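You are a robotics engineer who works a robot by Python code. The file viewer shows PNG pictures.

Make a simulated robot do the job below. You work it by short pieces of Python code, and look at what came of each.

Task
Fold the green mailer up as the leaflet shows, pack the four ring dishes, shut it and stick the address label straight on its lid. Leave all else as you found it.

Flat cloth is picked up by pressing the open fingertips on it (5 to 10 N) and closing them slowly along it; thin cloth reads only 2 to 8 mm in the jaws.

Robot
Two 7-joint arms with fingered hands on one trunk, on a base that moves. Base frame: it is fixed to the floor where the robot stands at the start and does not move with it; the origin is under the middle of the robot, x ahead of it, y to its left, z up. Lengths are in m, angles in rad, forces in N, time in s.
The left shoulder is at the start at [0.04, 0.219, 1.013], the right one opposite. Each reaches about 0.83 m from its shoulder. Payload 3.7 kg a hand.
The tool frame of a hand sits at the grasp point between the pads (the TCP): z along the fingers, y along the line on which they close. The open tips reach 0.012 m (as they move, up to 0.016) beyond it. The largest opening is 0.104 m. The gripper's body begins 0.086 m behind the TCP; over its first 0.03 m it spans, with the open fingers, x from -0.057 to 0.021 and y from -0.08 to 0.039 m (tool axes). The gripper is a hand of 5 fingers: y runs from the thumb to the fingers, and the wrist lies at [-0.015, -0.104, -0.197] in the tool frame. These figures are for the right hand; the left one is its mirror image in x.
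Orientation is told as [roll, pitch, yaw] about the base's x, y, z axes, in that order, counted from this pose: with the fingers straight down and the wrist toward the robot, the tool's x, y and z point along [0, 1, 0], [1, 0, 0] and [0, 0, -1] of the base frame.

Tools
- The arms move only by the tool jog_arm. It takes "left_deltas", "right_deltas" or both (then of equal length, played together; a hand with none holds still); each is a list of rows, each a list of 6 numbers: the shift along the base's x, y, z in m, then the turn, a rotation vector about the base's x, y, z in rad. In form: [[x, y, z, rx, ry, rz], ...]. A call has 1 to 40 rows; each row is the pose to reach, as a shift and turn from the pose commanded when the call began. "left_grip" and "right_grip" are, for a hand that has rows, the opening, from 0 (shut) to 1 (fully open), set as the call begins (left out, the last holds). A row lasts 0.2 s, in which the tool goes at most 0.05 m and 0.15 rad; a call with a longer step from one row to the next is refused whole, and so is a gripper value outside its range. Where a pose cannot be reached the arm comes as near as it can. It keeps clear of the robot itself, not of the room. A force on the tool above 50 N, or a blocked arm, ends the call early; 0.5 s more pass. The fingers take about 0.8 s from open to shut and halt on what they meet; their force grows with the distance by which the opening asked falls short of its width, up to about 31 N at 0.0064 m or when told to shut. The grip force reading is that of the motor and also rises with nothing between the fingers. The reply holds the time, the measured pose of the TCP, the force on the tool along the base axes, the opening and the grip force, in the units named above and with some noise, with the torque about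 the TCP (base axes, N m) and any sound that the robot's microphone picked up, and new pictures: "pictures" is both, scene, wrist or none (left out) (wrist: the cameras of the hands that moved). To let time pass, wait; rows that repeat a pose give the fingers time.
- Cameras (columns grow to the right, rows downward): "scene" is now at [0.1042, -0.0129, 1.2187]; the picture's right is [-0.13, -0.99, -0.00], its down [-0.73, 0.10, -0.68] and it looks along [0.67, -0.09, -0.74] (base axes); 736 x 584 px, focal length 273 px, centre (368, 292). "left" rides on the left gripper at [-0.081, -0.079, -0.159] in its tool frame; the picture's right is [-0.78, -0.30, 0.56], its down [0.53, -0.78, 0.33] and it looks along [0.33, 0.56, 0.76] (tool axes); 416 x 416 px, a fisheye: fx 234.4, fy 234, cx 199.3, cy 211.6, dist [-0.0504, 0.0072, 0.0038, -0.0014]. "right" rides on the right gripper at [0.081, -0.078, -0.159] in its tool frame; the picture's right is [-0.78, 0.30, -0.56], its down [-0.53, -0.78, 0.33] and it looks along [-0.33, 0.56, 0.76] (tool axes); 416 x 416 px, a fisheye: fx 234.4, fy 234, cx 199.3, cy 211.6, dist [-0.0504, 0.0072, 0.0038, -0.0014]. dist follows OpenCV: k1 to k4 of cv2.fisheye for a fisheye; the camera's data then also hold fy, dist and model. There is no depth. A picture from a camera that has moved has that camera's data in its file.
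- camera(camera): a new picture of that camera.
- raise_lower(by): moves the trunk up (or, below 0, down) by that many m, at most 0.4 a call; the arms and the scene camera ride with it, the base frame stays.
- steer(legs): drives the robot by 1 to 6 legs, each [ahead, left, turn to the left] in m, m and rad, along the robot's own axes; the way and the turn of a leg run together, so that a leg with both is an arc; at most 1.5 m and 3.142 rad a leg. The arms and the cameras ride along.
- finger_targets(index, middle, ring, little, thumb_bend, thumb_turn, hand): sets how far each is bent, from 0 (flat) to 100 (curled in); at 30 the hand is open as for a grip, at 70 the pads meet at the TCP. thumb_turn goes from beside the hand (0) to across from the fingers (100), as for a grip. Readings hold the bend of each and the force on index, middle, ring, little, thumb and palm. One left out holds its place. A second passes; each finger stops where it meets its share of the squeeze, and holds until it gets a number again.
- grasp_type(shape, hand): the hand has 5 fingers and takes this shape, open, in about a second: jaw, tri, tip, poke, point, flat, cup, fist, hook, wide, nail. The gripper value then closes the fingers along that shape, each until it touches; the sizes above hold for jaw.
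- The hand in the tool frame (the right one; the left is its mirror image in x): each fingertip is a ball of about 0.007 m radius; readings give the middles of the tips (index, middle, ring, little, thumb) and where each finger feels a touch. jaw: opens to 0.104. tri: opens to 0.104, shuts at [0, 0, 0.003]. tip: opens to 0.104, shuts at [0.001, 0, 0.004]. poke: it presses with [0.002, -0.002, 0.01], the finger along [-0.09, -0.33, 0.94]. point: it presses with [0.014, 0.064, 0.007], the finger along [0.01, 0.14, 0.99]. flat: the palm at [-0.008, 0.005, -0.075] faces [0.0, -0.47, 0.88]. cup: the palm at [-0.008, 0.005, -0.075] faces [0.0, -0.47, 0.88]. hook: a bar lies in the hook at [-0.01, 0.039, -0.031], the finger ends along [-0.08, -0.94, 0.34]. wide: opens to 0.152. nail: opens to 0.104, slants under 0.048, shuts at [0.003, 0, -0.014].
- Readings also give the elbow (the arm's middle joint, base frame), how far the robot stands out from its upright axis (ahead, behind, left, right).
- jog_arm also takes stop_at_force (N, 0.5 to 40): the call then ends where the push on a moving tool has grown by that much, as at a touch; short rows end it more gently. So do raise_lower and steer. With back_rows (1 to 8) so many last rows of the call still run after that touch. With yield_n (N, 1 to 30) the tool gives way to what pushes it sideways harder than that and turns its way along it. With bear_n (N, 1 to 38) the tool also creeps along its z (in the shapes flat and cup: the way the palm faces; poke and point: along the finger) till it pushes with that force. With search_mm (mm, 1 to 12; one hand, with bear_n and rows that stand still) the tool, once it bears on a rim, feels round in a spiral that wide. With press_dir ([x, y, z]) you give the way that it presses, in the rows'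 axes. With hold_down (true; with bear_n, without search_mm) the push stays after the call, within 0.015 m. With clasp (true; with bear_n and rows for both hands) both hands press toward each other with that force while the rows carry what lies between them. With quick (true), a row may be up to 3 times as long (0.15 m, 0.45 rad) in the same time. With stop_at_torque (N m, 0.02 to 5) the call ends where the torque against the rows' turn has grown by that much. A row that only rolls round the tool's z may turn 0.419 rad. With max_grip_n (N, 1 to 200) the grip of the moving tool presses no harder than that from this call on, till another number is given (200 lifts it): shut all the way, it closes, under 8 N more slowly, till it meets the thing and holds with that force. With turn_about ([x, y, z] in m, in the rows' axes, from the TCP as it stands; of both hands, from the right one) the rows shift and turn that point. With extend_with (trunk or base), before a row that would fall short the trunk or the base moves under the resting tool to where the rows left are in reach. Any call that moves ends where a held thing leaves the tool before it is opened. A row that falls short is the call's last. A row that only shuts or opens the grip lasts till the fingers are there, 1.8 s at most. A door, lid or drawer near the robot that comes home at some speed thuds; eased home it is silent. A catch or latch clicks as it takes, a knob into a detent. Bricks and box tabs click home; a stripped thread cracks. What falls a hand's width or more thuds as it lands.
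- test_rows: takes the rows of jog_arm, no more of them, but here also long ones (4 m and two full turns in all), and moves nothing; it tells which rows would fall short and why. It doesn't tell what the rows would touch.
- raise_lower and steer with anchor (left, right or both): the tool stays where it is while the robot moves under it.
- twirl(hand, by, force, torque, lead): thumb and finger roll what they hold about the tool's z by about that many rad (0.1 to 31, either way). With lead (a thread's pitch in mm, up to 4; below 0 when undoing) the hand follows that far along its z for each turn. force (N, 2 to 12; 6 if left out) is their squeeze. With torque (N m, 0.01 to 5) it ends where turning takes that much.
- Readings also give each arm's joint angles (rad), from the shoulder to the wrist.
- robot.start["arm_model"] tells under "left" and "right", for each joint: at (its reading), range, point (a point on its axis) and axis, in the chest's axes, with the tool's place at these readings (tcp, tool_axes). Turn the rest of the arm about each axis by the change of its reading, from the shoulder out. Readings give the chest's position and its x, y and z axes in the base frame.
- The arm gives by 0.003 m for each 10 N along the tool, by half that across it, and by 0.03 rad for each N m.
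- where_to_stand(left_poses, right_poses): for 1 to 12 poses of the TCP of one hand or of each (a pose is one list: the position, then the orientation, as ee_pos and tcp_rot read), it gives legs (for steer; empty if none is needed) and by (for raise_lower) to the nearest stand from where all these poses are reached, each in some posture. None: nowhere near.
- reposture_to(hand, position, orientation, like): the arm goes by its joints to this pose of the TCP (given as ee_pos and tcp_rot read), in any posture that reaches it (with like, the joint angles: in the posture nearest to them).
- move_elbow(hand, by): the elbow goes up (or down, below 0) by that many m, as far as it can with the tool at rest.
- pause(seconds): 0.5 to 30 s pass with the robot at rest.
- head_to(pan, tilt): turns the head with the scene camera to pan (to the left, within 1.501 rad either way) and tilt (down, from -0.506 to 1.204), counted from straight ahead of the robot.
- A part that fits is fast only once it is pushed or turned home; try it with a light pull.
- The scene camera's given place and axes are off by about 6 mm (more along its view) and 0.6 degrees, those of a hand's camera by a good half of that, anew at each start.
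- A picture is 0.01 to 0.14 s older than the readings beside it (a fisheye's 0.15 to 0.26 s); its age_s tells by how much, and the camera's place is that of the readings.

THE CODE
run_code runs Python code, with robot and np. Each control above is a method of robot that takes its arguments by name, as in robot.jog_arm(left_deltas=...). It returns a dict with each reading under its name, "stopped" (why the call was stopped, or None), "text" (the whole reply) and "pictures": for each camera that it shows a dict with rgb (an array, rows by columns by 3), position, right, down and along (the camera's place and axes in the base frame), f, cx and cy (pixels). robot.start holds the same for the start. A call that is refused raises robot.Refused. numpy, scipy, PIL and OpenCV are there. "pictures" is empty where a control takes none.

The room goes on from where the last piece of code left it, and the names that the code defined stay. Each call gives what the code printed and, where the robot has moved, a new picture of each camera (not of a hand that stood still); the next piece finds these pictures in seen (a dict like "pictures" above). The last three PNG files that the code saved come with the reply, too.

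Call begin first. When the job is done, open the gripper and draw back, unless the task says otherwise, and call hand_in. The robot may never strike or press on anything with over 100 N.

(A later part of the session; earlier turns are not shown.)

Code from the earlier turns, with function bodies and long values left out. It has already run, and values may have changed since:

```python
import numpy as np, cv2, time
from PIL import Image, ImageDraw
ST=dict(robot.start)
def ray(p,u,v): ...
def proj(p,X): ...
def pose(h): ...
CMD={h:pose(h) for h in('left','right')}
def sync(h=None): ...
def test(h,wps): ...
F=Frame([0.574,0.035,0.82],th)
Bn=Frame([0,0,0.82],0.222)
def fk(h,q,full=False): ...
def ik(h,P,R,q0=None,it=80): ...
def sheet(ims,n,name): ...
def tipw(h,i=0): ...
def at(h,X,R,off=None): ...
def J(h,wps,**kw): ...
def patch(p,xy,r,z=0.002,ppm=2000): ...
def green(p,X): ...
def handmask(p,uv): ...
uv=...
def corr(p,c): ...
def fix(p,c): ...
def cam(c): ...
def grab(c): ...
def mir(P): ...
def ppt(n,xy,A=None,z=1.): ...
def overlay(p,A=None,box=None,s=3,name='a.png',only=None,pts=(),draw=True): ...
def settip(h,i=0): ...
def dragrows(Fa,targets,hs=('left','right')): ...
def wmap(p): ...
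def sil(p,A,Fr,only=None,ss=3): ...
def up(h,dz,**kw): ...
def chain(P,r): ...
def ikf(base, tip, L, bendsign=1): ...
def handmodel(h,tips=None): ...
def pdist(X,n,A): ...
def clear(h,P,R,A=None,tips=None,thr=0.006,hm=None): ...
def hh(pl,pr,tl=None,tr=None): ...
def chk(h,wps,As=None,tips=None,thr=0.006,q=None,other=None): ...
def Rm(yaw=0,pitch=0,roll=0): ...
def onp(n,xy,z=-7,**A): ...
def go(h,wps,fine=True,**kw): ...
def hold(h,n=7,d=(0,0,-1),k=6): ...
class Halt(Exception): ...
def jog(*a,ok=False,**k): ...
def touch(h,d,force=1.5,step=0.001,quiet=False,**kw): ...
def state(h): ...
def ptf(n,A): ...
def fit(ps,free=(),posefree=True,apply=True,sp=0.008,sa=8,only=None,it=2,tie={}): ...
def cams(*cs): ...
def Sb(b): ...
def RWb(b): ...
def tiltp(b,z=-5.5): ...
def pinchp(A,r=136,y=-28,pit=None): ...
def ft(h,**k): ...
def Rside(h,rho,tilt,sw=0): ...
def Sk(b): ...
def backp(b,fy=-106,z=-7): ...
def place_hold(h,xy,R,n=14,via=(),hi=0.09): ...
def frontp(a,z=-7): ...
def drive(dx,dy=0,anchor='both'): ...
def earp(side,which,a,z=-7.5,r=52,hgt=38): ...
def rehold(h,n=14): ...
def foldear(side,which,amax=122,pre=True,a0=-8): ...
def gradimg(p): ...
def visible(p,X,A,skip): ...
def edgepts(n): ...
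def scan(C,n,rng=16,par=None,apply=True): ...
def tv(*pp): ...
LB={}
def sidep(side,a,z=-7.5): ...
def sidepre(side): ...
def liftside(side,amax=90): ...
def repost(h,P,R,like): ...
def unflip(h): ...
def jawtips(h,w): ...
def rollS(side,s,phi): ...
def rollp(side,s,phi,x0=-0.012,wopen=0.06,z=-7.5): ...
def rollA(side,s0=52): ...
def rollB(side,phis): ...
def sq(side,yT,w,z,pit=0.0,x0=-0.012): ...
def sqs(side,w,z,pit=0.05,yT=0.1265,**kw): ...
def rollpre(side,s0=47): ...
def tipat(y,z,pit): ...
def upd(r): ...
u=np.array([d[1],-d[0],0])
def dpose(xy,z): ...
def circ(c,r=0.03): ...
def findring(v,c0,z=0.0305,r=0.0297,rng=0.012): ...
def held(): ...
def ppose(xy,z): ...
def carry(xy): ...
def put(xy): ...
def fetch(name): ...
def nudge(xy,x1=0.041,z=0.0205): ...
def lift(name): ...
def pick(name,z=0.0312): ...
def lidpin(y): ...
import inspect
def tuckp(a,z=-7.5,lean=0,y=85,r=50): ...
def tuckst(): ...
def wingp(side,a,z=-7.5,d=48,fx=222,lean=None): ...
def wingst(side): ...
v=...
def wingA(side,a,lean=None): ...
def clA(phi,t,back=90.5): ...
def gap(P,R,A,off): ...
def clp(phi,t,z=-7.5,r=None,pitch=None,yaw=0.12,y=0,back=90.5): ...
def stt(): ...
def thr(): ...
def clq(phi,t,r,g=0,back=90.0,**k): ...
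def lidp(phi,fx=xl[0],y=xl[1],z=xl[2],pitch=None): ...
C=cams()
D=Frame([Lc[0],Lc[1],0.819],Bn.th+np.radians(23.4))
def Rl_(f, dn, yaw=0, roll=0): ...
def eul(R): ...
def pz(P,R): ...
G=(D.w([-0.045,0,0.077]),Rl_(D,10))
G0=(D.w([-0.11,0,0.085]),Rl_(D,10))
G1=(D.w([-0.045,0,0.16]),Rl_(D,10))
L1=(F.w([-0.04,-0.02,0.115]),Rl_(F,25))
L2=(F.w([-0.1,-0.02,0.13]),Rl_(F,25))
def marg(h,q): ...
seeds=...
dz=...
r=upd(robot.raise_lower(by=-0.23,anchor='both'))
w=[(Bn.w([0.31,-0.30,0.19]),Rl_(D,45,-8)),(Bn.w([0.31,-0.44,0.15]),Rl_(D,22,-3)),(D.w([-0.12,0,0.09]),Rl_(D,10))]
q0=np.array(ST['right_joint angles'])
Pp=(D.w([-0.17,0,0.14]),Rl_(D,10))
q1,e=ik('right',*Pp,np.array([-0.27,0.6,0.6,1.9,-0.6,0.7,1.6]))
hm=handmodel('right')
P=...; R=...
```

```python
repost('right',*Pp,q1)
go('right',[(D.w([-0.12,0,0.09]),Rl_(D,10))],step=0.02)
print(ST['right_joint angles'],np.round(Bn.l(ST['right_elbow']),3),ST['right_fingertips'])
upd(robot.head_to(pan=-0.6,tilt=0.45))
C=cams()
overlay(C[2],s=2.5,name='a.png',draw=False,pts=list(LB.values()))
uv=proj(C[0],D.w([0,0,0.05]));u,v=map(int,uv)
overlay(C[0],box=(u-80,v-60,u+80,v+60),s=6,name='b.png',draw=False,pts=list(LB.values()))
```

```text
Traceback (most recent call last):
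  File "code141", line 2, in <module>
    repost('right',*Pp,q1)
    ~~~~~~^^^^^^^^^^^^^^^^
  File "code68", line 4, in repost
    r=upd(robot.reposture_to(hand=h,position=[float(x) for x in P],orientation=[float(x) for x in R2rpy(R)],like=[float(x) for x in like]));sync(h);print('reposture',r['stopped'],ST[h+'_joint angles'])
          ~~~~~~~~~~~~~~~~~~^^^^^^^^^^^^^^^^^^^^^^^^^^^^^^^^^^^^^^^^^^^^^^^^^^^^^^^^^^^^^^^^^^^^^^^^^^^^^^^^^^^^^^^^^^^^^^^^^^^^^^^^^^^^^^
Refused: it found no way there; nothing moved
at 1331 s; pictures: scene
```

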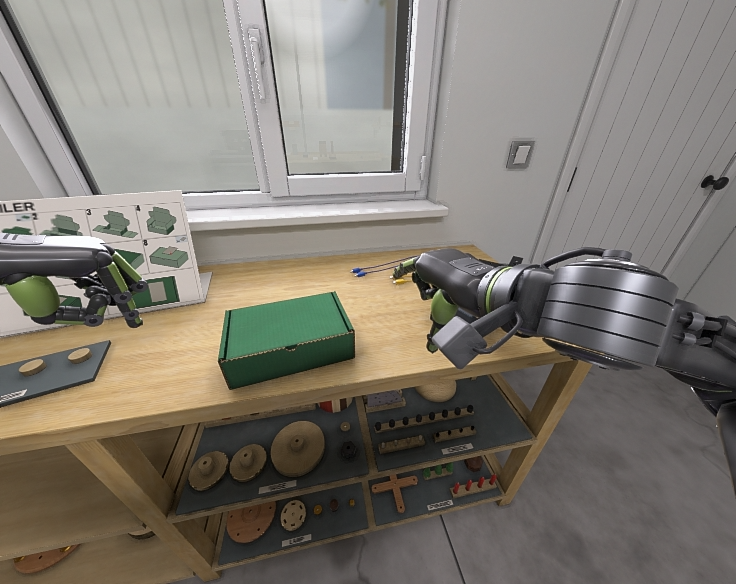

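```python
try:
    for t in (0.4,0.72,1.0):
        q=q0+(q1-q0)*t;repost('right',*fk('right',q),q)
except robot.Refused as e: print('refused',t,e)
print(np.round(Bn.l(pose('right')[0]),3),ST['right_joint angles'])
```

```text
reposture None [1.189, 1.26, -0.864, 2.288, -0.18, -0.634, 2.171]
reposture None [0.525, 1.635, -0.679, 2.119, 1.777, 0.951, 0.084]
reposture None [-0.644, 0.866, 0.792, 1.963, 0.042, 0.569, 1.21]
[ 0.279 -0.533  0.142] [-0.644, 0.866, 0.792, 1.963, 0.042, 0.569, 1.21]
at 1343 s; pictures: scene, right
```

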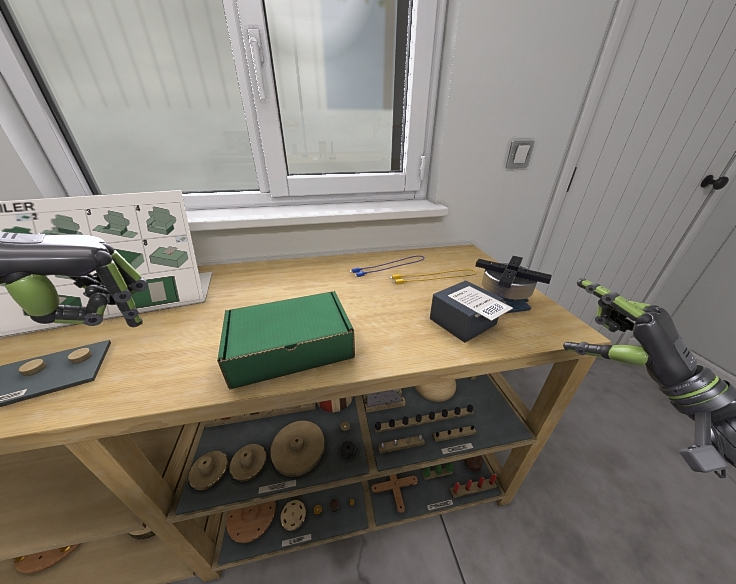

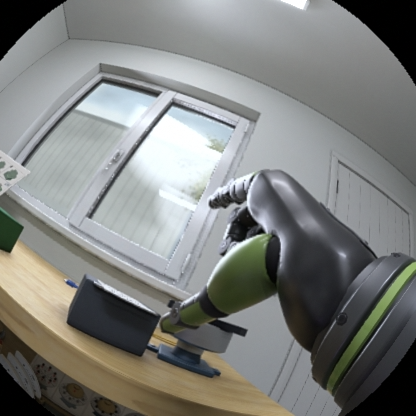

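```python
sync()
wpre=[(D.w([-0.115,0,0.085]),Rl_(D,10))]
mid=(Bn.w([0.40,-0.27,0.18]),Rl_(D,18,-8))
test('right',wpre+[G,G1,mid,(F.w([-0.04,-0.02,0.16]),Rl_(F,25)),L1,L2])
chk('right',wpre,thr=0.03)
go('right',wpre,step=0.02,g=0.4)
print(ST['right_joint angles'],np.round(Bn.l(ST['right_elbow']),3),ST['right_fingertips'])
upd(robot.head_to(pan=-0.6,tilt=0.45))
C=cams()
uv=proj(C[2],D.w([0,0,0.05]));u,v=map(int,uv)
overlay(C[2],box=(max(u-90,0),v-80,u+110,min(v+80,416)),s=5,name='a.png',draw=False,pts=list(LB.values()))
uv=proj(C[0],D.w([0,0,0.05]));u,v=map(int,uv)
overlay(C[0],box=(u-60,v-50,u+90,v+50),s=7,name='b.png',draw=False,pts=list(LB.values()))
```

```text
every row is in reach
right fingertips at the last pose, as now bent (base frame): [[0.391, 0.008, 1.0], [0.329, -0.026, 0.965], [0.326, -0.044, 0.965], [0.325, -0.057, 0.967], [0.345, -0.01, 0.893]]
0 ok [-0.4  0.8  0.5  1.8  0.   0.6  1. ] {'thumb/bench': 21} 
[-0.374, 0.833, 0.459, 1.829, 0.012, 0.586, 1.047] [-0.146 -0.564 -0.012] [[0.0002, 0.0279, 0.0048], [-0.0094, -0.0039, -0.0473], [-0.0247, -0.0067, -0.0553], [-0.0351, -0.0079, -0.0611], [-0.0004, -0.0293, 0.0025]]
at 1348 s; pictures: scene, right, a.png, b.png
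```

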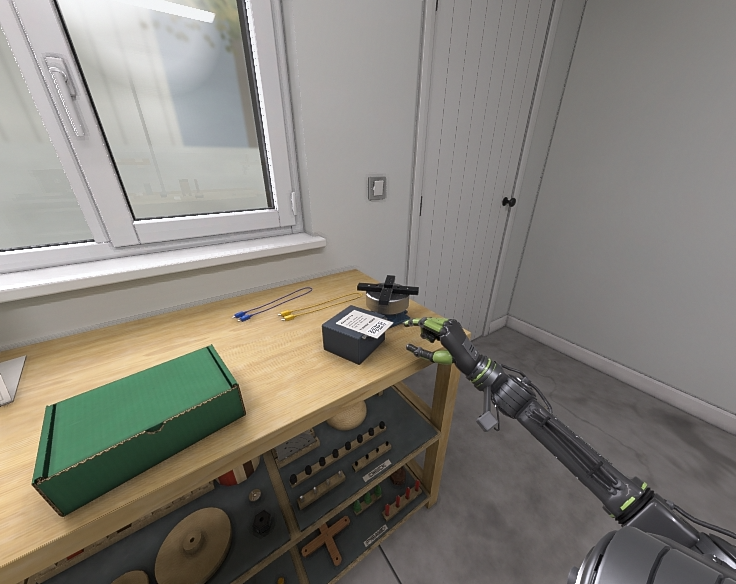

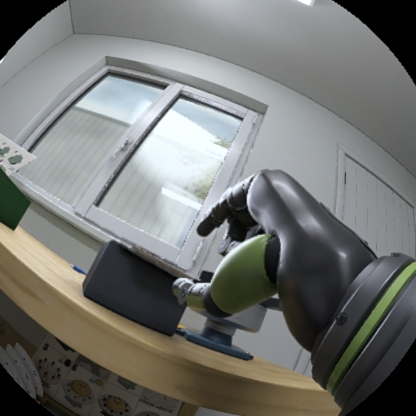

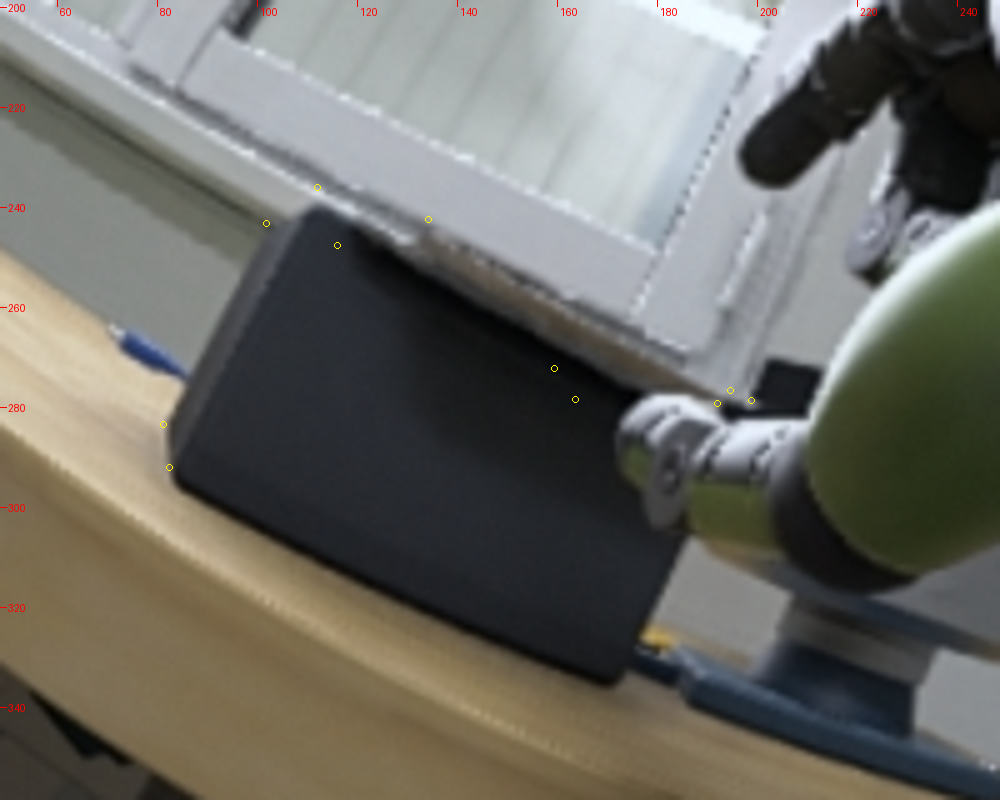

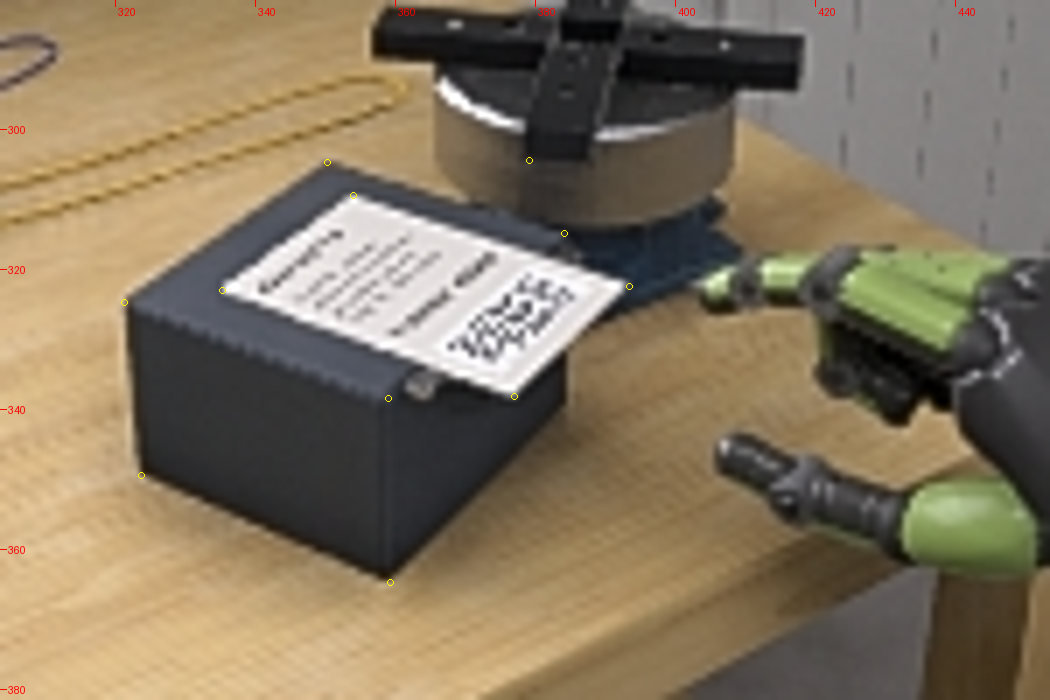

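```python
upd(robot.grasp_type(shape='tri',hand='right'));sync()
J('right',[(None,None)],g=0.25,hold=6,quiet=True,max_grip_n=8)
RG=Rl_(D,5)
views=[]
for X in ([-0.085,-0.02,0.105],[-0.08,0.0,0.062],[-0.075,0,0.077]):
    go('right',[(D.w(X),RG)],step=0.012);views.append(cams('right')[0])
print(ST['right_fingertips'])
ims=[]
for p in views:
    uv=proj(p,D.w([-0.05,0.01,0.07]));u,v=map(int,uv)
    ims.append(overlay(p,box=(u-80,v-50,u+70,v+50),s=7,name=None,draw=False,pts=[LB[k] for k in('lFL','lFR','lBL','lBR','tFL')]))
    print(np.round(D.l(p['position']),3))
for im,n in zip(ims,'abc'):im.save(n+'.png')
```

```text
[[0.0087, 0.019, 0.0042], [-0.0097, 0.0202, 0.0038], [-0.0247, -0.0067, -0.0553], [-0.0365, -0.0081, -0.0618], [0.0, -0.021, 0.0026]]
[-0.247  0.059  0.042]
[-0.242  0.078 -0.001]
[-0.24   0.08   0.015]
at 1361 s; pictures: scene, right, a.png, b.png, c.png
```

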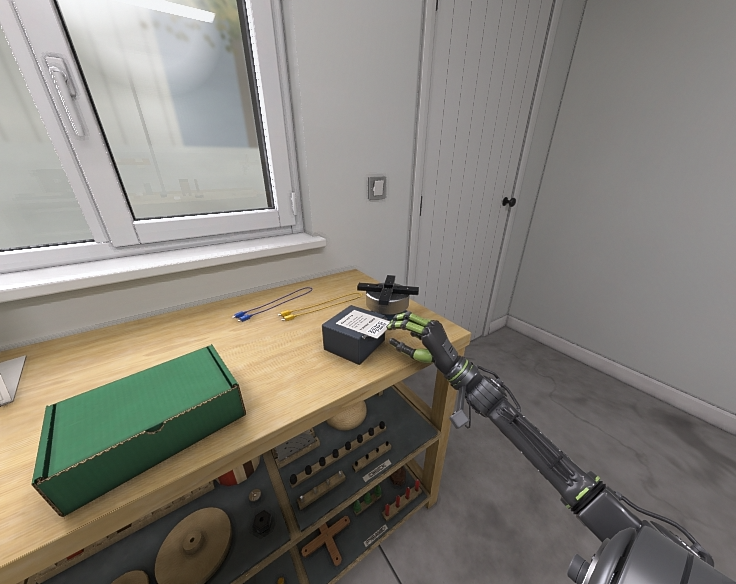

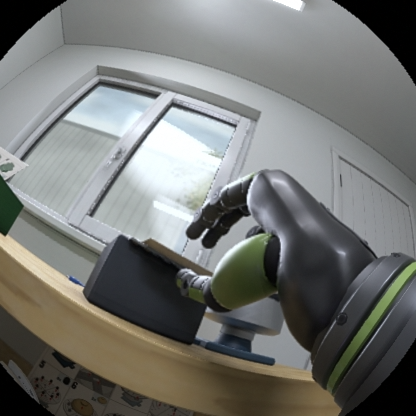

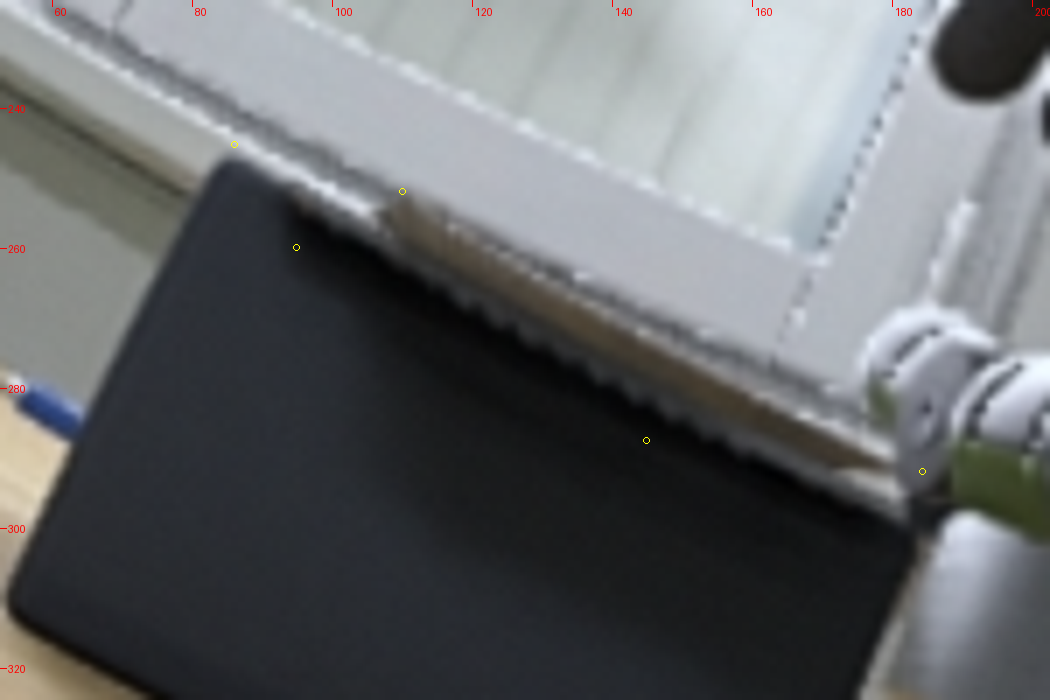

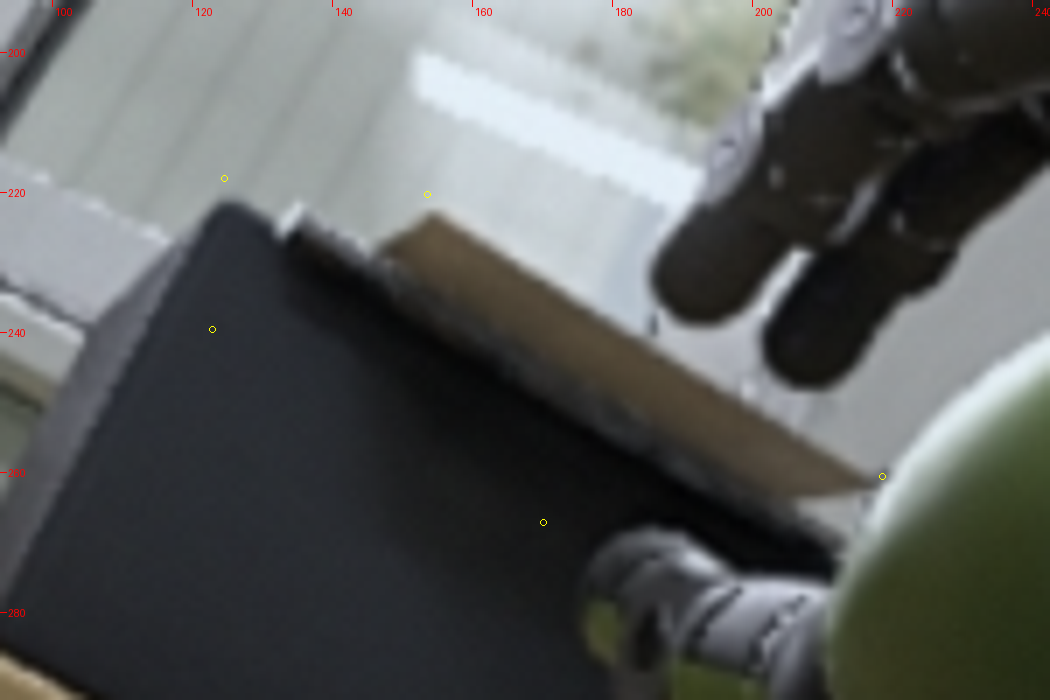

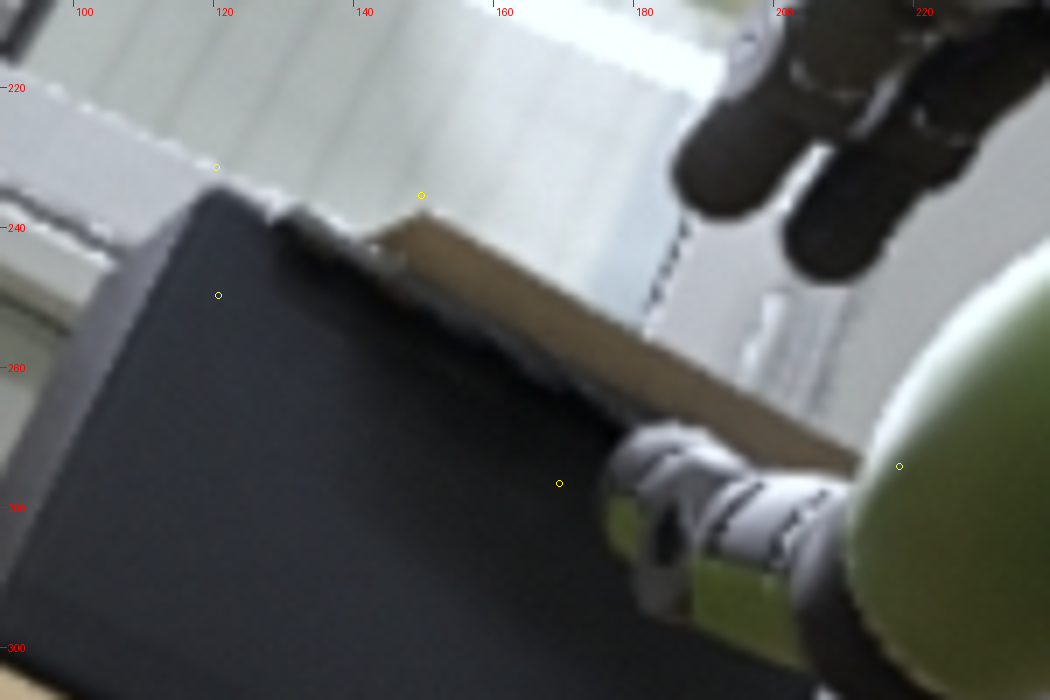

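```python
go('right',[(D.w([-0.0485,-0.0005,0.0757]),RG)],step=0.005,stop_at_force=2.5)
print(np.round(D.l(pose('right')[0])*1000,1))
p1=cams('right')[0]
J('right',[(None,None)],g=0.1,hold=4,quiet=True,max_grip_n=7)
p2=cams('right')[0];print(ST['right_fingertips'],ST['right_finger forces'])
for p,n in((p1,'a.png'),(p2,'b.png')):overlay(p,box=(120,190,270,310),s=7,name=n,draw=False)
```

```text
[-49.1  -0.1  73.6]
[[0.0084, 0.0115, 0.0035], [-0.0092, 0.012, 0.0036], [-0.0247, -0.0067, -0.0553], [-0.0367, -0.0073, -0.0615], [-0.0004, -0.0141, 0.0029]] [0.1, 0.0, 0.0, 0.1, 0.1, 0.1]
at 1366 s; pictures: scene, right, a.png, b.png
```

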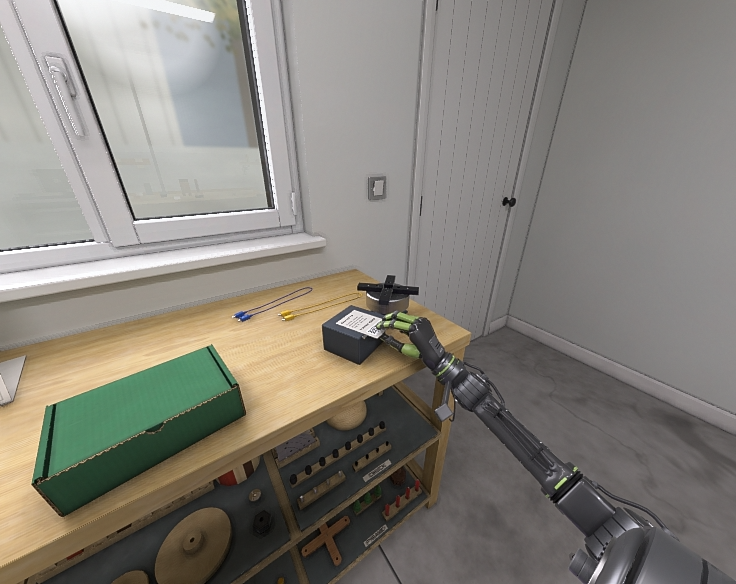

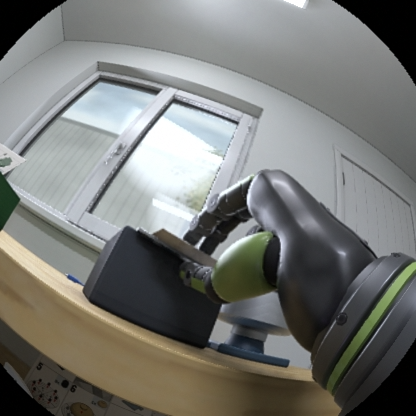

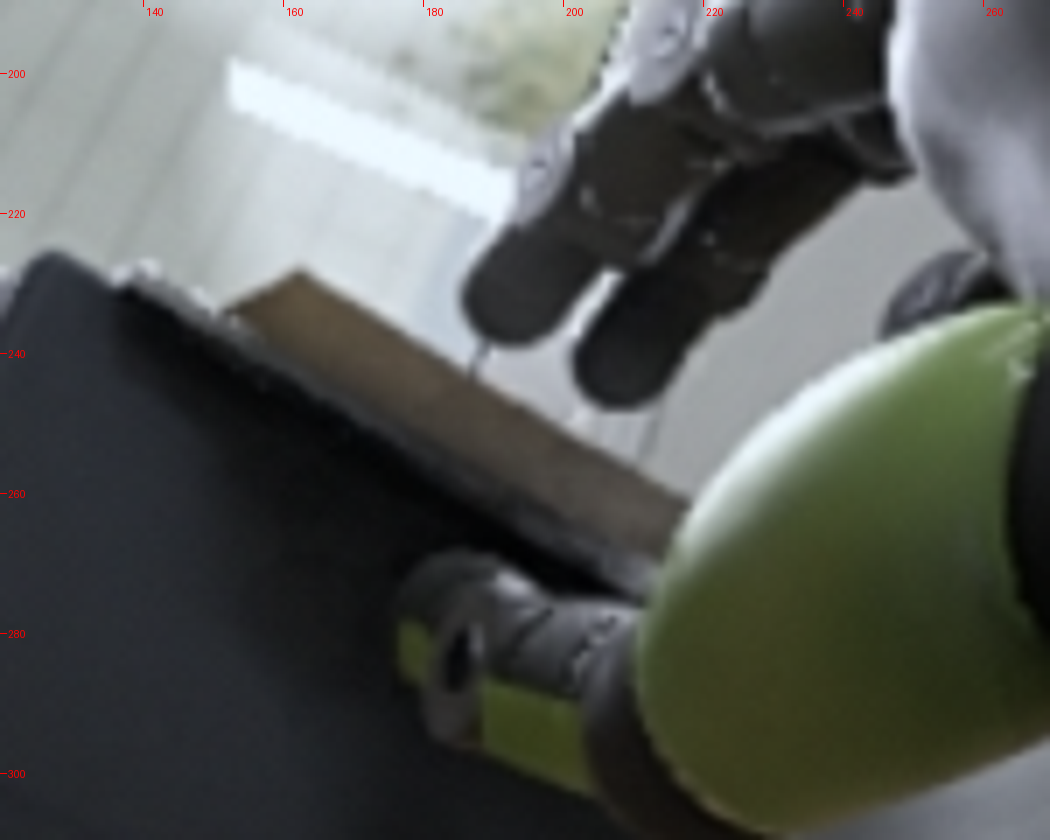

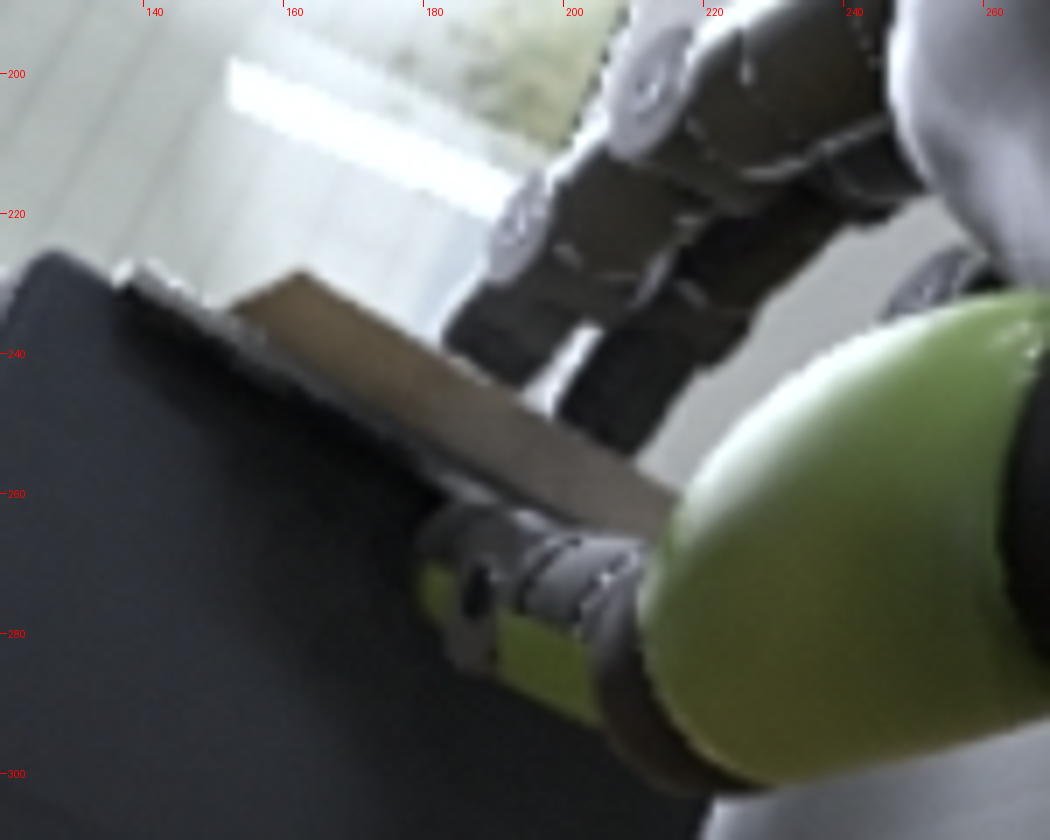

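```python
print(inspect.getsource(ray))
def onpl(p,uv,O,n):
    d=ray(p,uv);d=d[1] if isinstance(d,tuple) else d;c=np.array(p['position']);return c+d*((O-c)@n)/(d@n)
X=onpl(p2,(162.3,227.8),D.w([-0.057,0,0]),D.R[:,0]);P,R=pose('right');print(np.round(D.l(X)*1000,1),np.round(R.T@(X-P)*1000,1),np.round(D.l(P)*1000,1))
dz=np.clip((X-P)[2]+0.0012,-0.003,0.003);print(dz)
up('right',float(dz),hold=1)
J('right',[(None,None)],g=0.0,hold=9,quiet=True,max_grip_n=7)
def rs():
    print(np.round(D.l(pose('right')[0])*1000,1),'F',np.round(np.array(ST.get('right_mean force',ST['right_contact_force']))@D.R,2),ST['right_finger forces'],ST['right_gripper_width'],ST['right_fingertips'][:2],ST['right_fingertips'][4])
rs();print(ST['right_touch'])
C=cams('scene','right')
uv=proj(C[0],D.w([0,0,0.05]));u,v=map(int,uv)
overlay(C[0],box=(u-50,v-40,u+70,v+40),s=8,name='a.png',draw=False,pts=[LB[k] for k in('lFL','lFR','lBL','lBR')])
overlay(C[1],box=(120,190,270,310),s=7,name='b.png',draw=False)
```

```text
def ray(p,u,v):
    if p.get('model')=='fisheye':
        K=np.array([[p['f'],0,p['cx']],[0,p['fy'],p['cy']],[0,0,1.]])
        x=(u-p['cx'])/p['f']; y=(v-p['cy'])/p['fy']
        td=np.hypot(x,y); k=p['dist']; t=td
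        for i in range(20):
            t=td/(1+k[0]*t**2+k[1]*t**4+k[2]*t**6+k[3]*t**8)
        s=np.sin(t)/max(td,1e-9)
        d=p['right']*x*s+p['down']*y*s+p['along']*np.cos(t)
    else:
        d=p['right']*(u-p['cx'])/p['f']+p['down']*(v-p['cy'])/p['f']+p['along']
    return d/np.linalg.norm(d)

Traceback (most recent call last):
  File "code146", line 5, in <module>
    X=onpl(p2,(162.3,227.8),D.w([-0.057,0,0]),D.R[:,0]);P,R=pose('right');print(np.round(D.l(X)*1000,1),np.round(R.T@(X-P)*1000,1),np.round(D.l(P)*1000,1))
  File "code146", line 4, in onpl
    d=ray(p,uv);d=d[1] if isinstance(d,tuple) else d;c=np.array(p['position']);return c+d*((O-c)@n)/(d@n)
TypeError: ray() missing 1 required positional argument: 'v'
at 1366 s; pictures: none, as the robot has not moved
```

```python
def onpl(p,uv,O,n):
    d=ray(p,*uv);c=np.array(p['position']);return c+d*((O-c)@n)/(d@n)
X=onpl(p2,(162.3,227.8),D.w([-0.057,0,0]),D.R[:,0]);P,R=pose('right');print(np.round(D.l(X)*1000,1),np.round(R.T@(X-P)*1000,1),np.round(D.l(P)*1000,1))
dz=np.clip((X-P)[2]+0.0012,-0.002,0.002);print(dz)
up('right',float(dz),hold=1)
J('right',[(None,None)],g=0.0,hold=9,quiet=True,max_grip_n=7)
def rs():
    print(np.round(D.l(pose('right')[0])*1000,1),'F',np.round(np.array(ST.get('right_mean force',ST['right_contact_force']))@D.R,2),ST['right_finger forces'],ST['right_gripper_width'],ST['right_fingertips'][:2],ST['right_fingertips'][4])
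rs();print(ST['right_touch'])
C=cams('scene','right')
uv=proj(C[0],D.w([0,0,0.05]));u,v=map(int,uv)
overlay(C[0],box=(u-50,v-40,u+70,v+40),s=8,name='a.png',draw=False,pts=[LB[k] for k in('lFL','lFR','lBL','lBR')])
overlay(C[1],box=(120,190,270,310),s=7,name='b.png',draw=False)
```

```text
[-57.   37.3  75.4] [37.3  0.6 -7.9] [-49.3  -0.1  73.9]
0.002
[-46.5   0.2  77.3] F [ 0.66 -0.12  0.34] [4.0, 2.4, 0.0, 0.0, 6.1, 0.1] 0.0001 [[0.0091, 0.0051, 0.0038], [-0.0091, 0.0049, 0.0027]] [-0.0001, -0.0058, 0.0026]
[[0.0088, 0.0002, 0.0048], [-0.01, 0.0, 0.004], None, None, [0.0005, -0.0005, 0.0012]]
at 1370 s; pictures: scene, right, a.png, b.png
```

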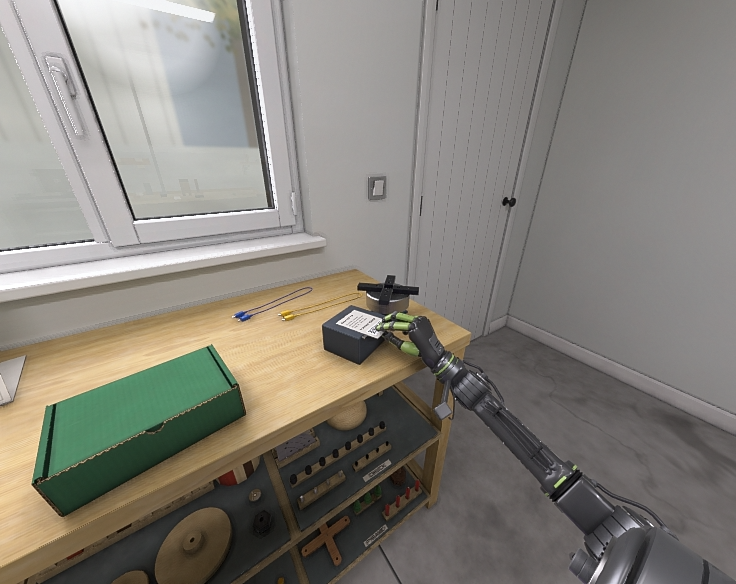

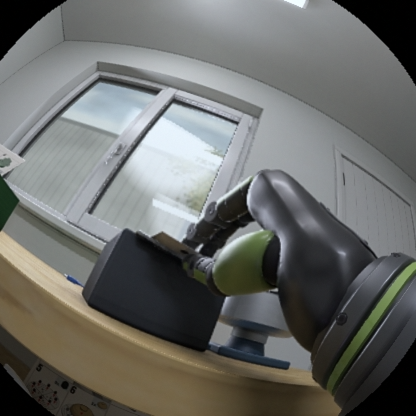

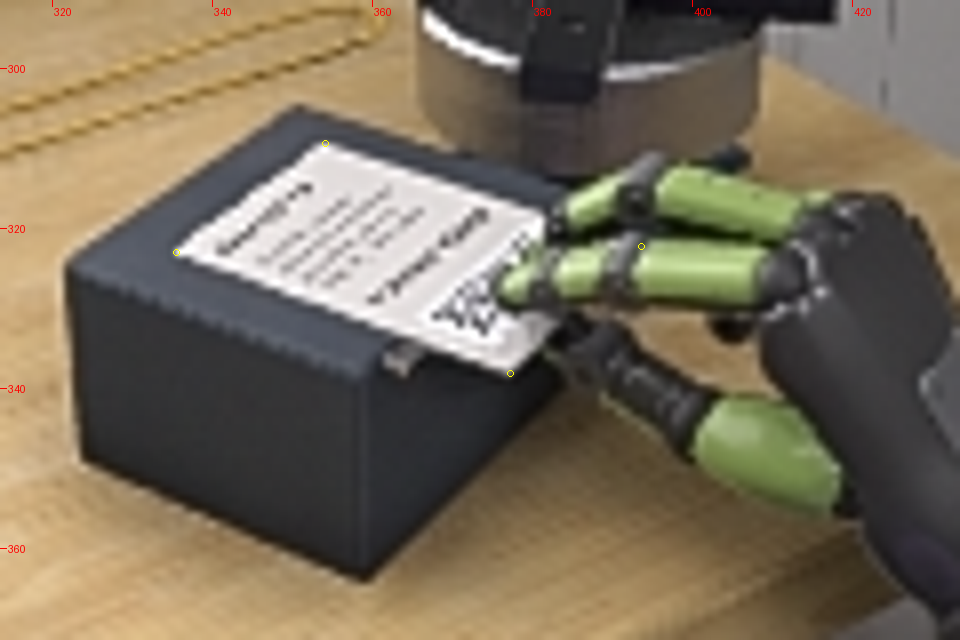

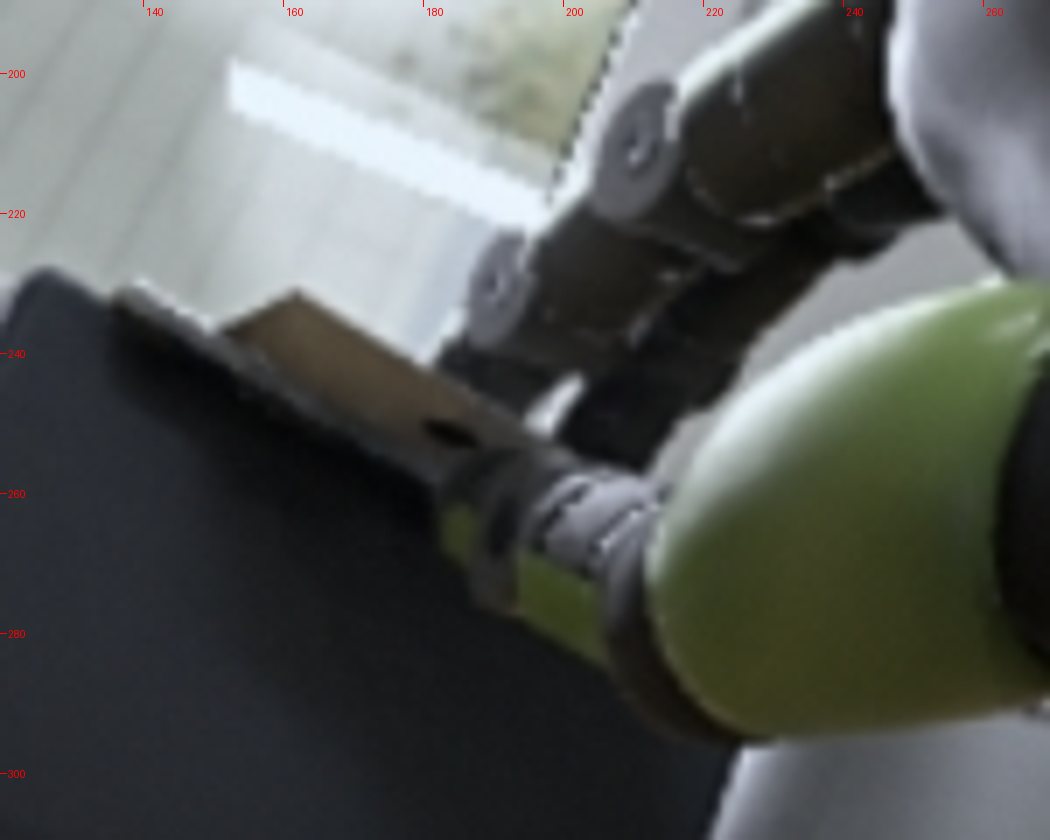

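```python
ims=[]
for i in range(3):
    r=J('right',[(CMD['right'][0]+[0,0,0.003],None)],step=0.0015,hold=3,quiet=True,stop_at_force=4,ok=True);rs()
    C=cams('scene','right')
    ims.append(overlay(C[0],box=(u-50,v-35,u+70,v+25),s=6,name=None,draw=False,pts=[LB[k] for k in('lFL','lFR','lBL','lBR')]))
    if r['stopped']:break
Image.fromarray(np.vstack([np.array(i) for i in ims])).save('a.png')
overlay(C[1],box=(100,190,270,320),s=6,name='b.png',draw=False)
```

```text
[-48.5  -0.3  79.8] F [ 0.26 -0.14  0.15] [3.9, 2.7, 0.0, 0.1, 6.4, 0.0] 0.0001 [[0.0091, 0.0051, 0.0038], [-0.0091, 0.0049, 0.0027]] [-0.0001, -0.0058, 0.0026]
[-48.8   0.1  82.9] F [-0.21 -0.3   0.37] [3.7, 2.9, 0.0, 0.0, 6.4, 0.0] 0.0001 [[0.0091, 0.0051, 0.0038], [-0.0091, 0.0049, 0.0027]] [-0.0001, -0.0058, 0.0026]
[-48.6  -0.4  87.8] F [ 0.22  0.28 -0.1 ] [3.6, 2.9, 0.1, 0.0, 6.6, 0.0] 0.0001 [[0.0091, 0.0051, 0.0038], [-0.0092, 0.0059, 0.0034]] [-0.0001, -0.0058, 0.0026]
at 1375 s; pictures: scene, right, a.png, b.png
```

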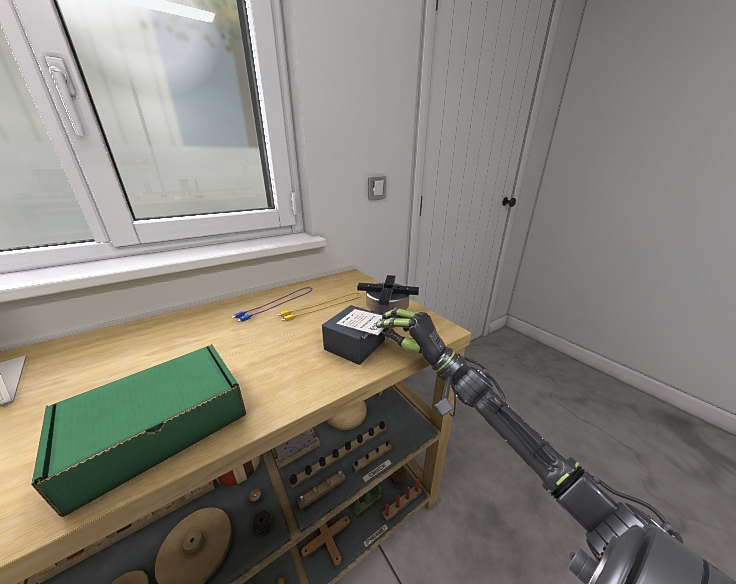

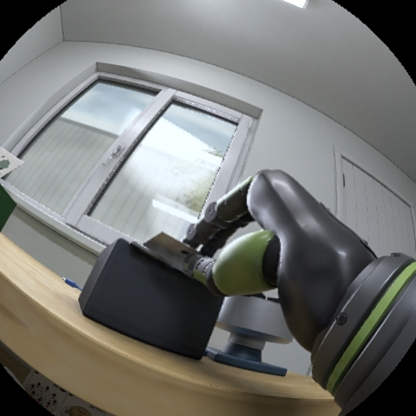

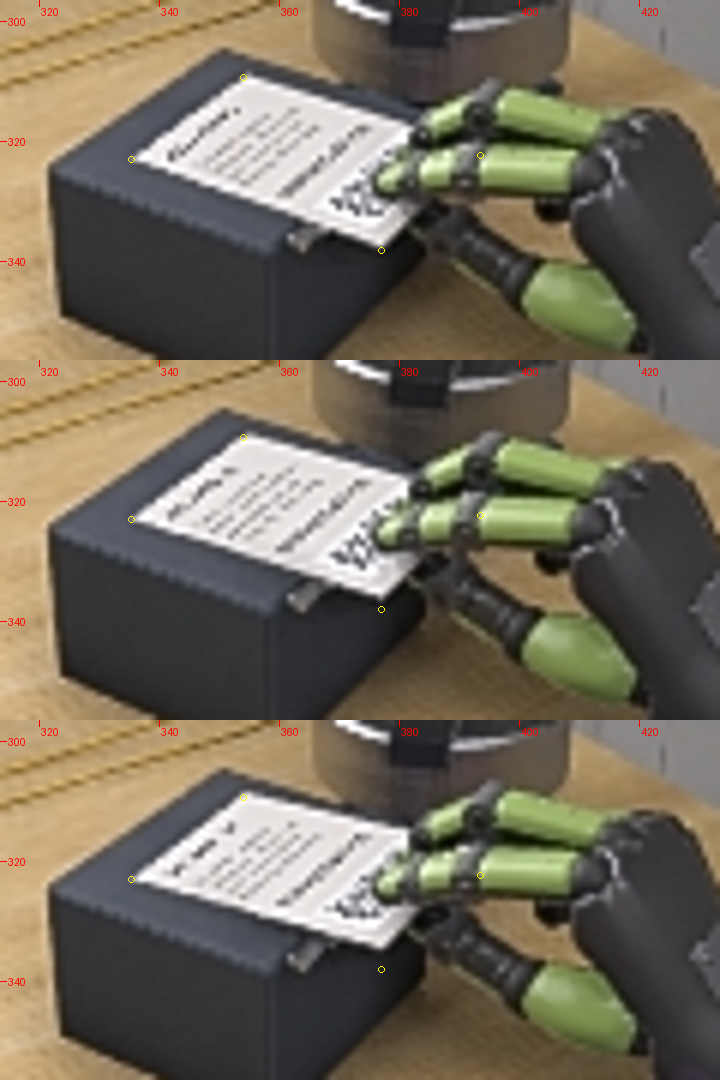

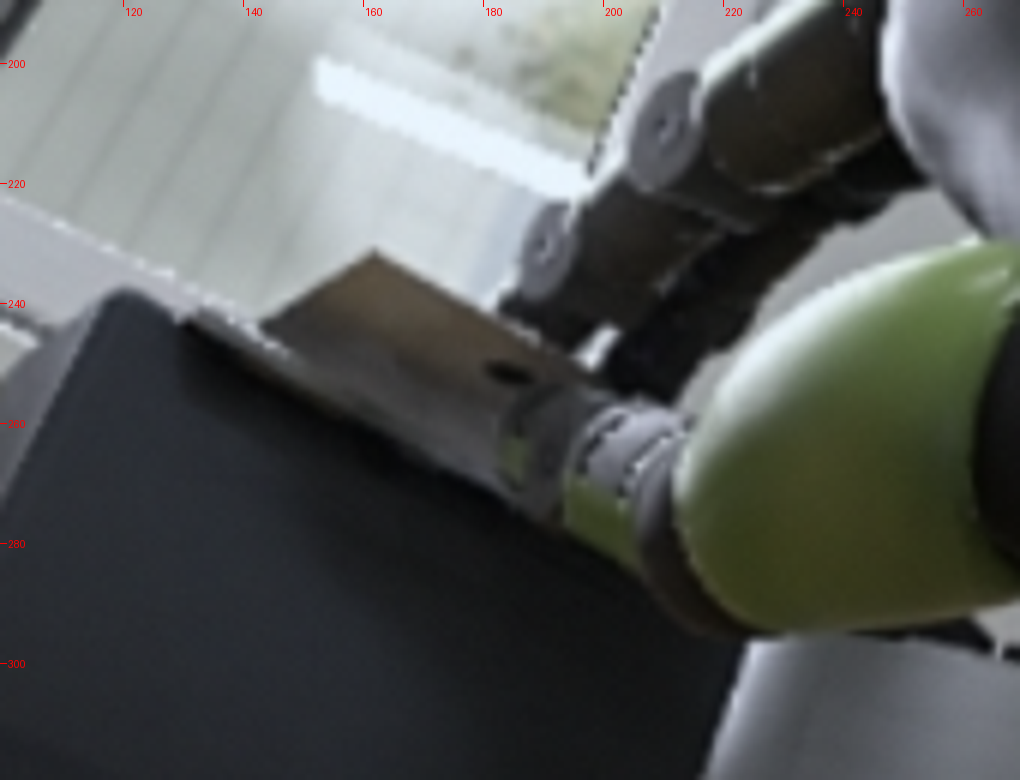

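```python
ims=[]
for dz in (0.008,0.012,0.02):
    r=J('right',[(CMD['right'][0]+[0,0,dz],None)],step=0.003,hold=3,quiet=True,stop_at_force=3,ok=True);rs()
    C=cams('scene','right')
    ims.append(overlay(C[0],box=(u-50,v-45,u+70,v+15),s=6,name=None,draw=False,pts=[LB[k] for k in('lFL','lFR','lBL','lBR')]))
    if r['stopped']:break
Image.fromarray(np.vstack([np.array(i) for i in ims])).save('a.png')
overlay(C[1],box=(90,190,270,330),s=6,name='b.png',draw=False)
```

```text
[-47.    0.2  95.6] F [-0.12  0.04  0.15] [3.5, 3.0, 0.0, 0.1, 6.5, 0.0] 0.0001 [[0.0091, 0.0051, 0.0038], [-0.0092, 0.0059, 0.0034]] [-0.0001, -0.0058, 0.0026]
[-48.    0.6 105.8] F [0.04 0.05 0.09] [3.4, 3.0, 0.1, 0.0, 6.6, 0.1] 0.0001 [[0.0091, 0.0051, 0.0038], [-0.0092, 0.0059, 0.0034]] [-0.0001, -0.0058, 0.0026]
[-47.6  -0.4 126.1] F [ 0.09 -0.13 -0.27] [3.6, 3.1, 0.0, 0.0, 6.7, 0.1] 0.0001 [[0.0091, 0.0051, 0.0038], [-0.0085, 0.006, 0.0041]] [-0.0001, -0.0058, 0.0026]
at 1382 s; pictures: scene, right, a.png, b.png
```

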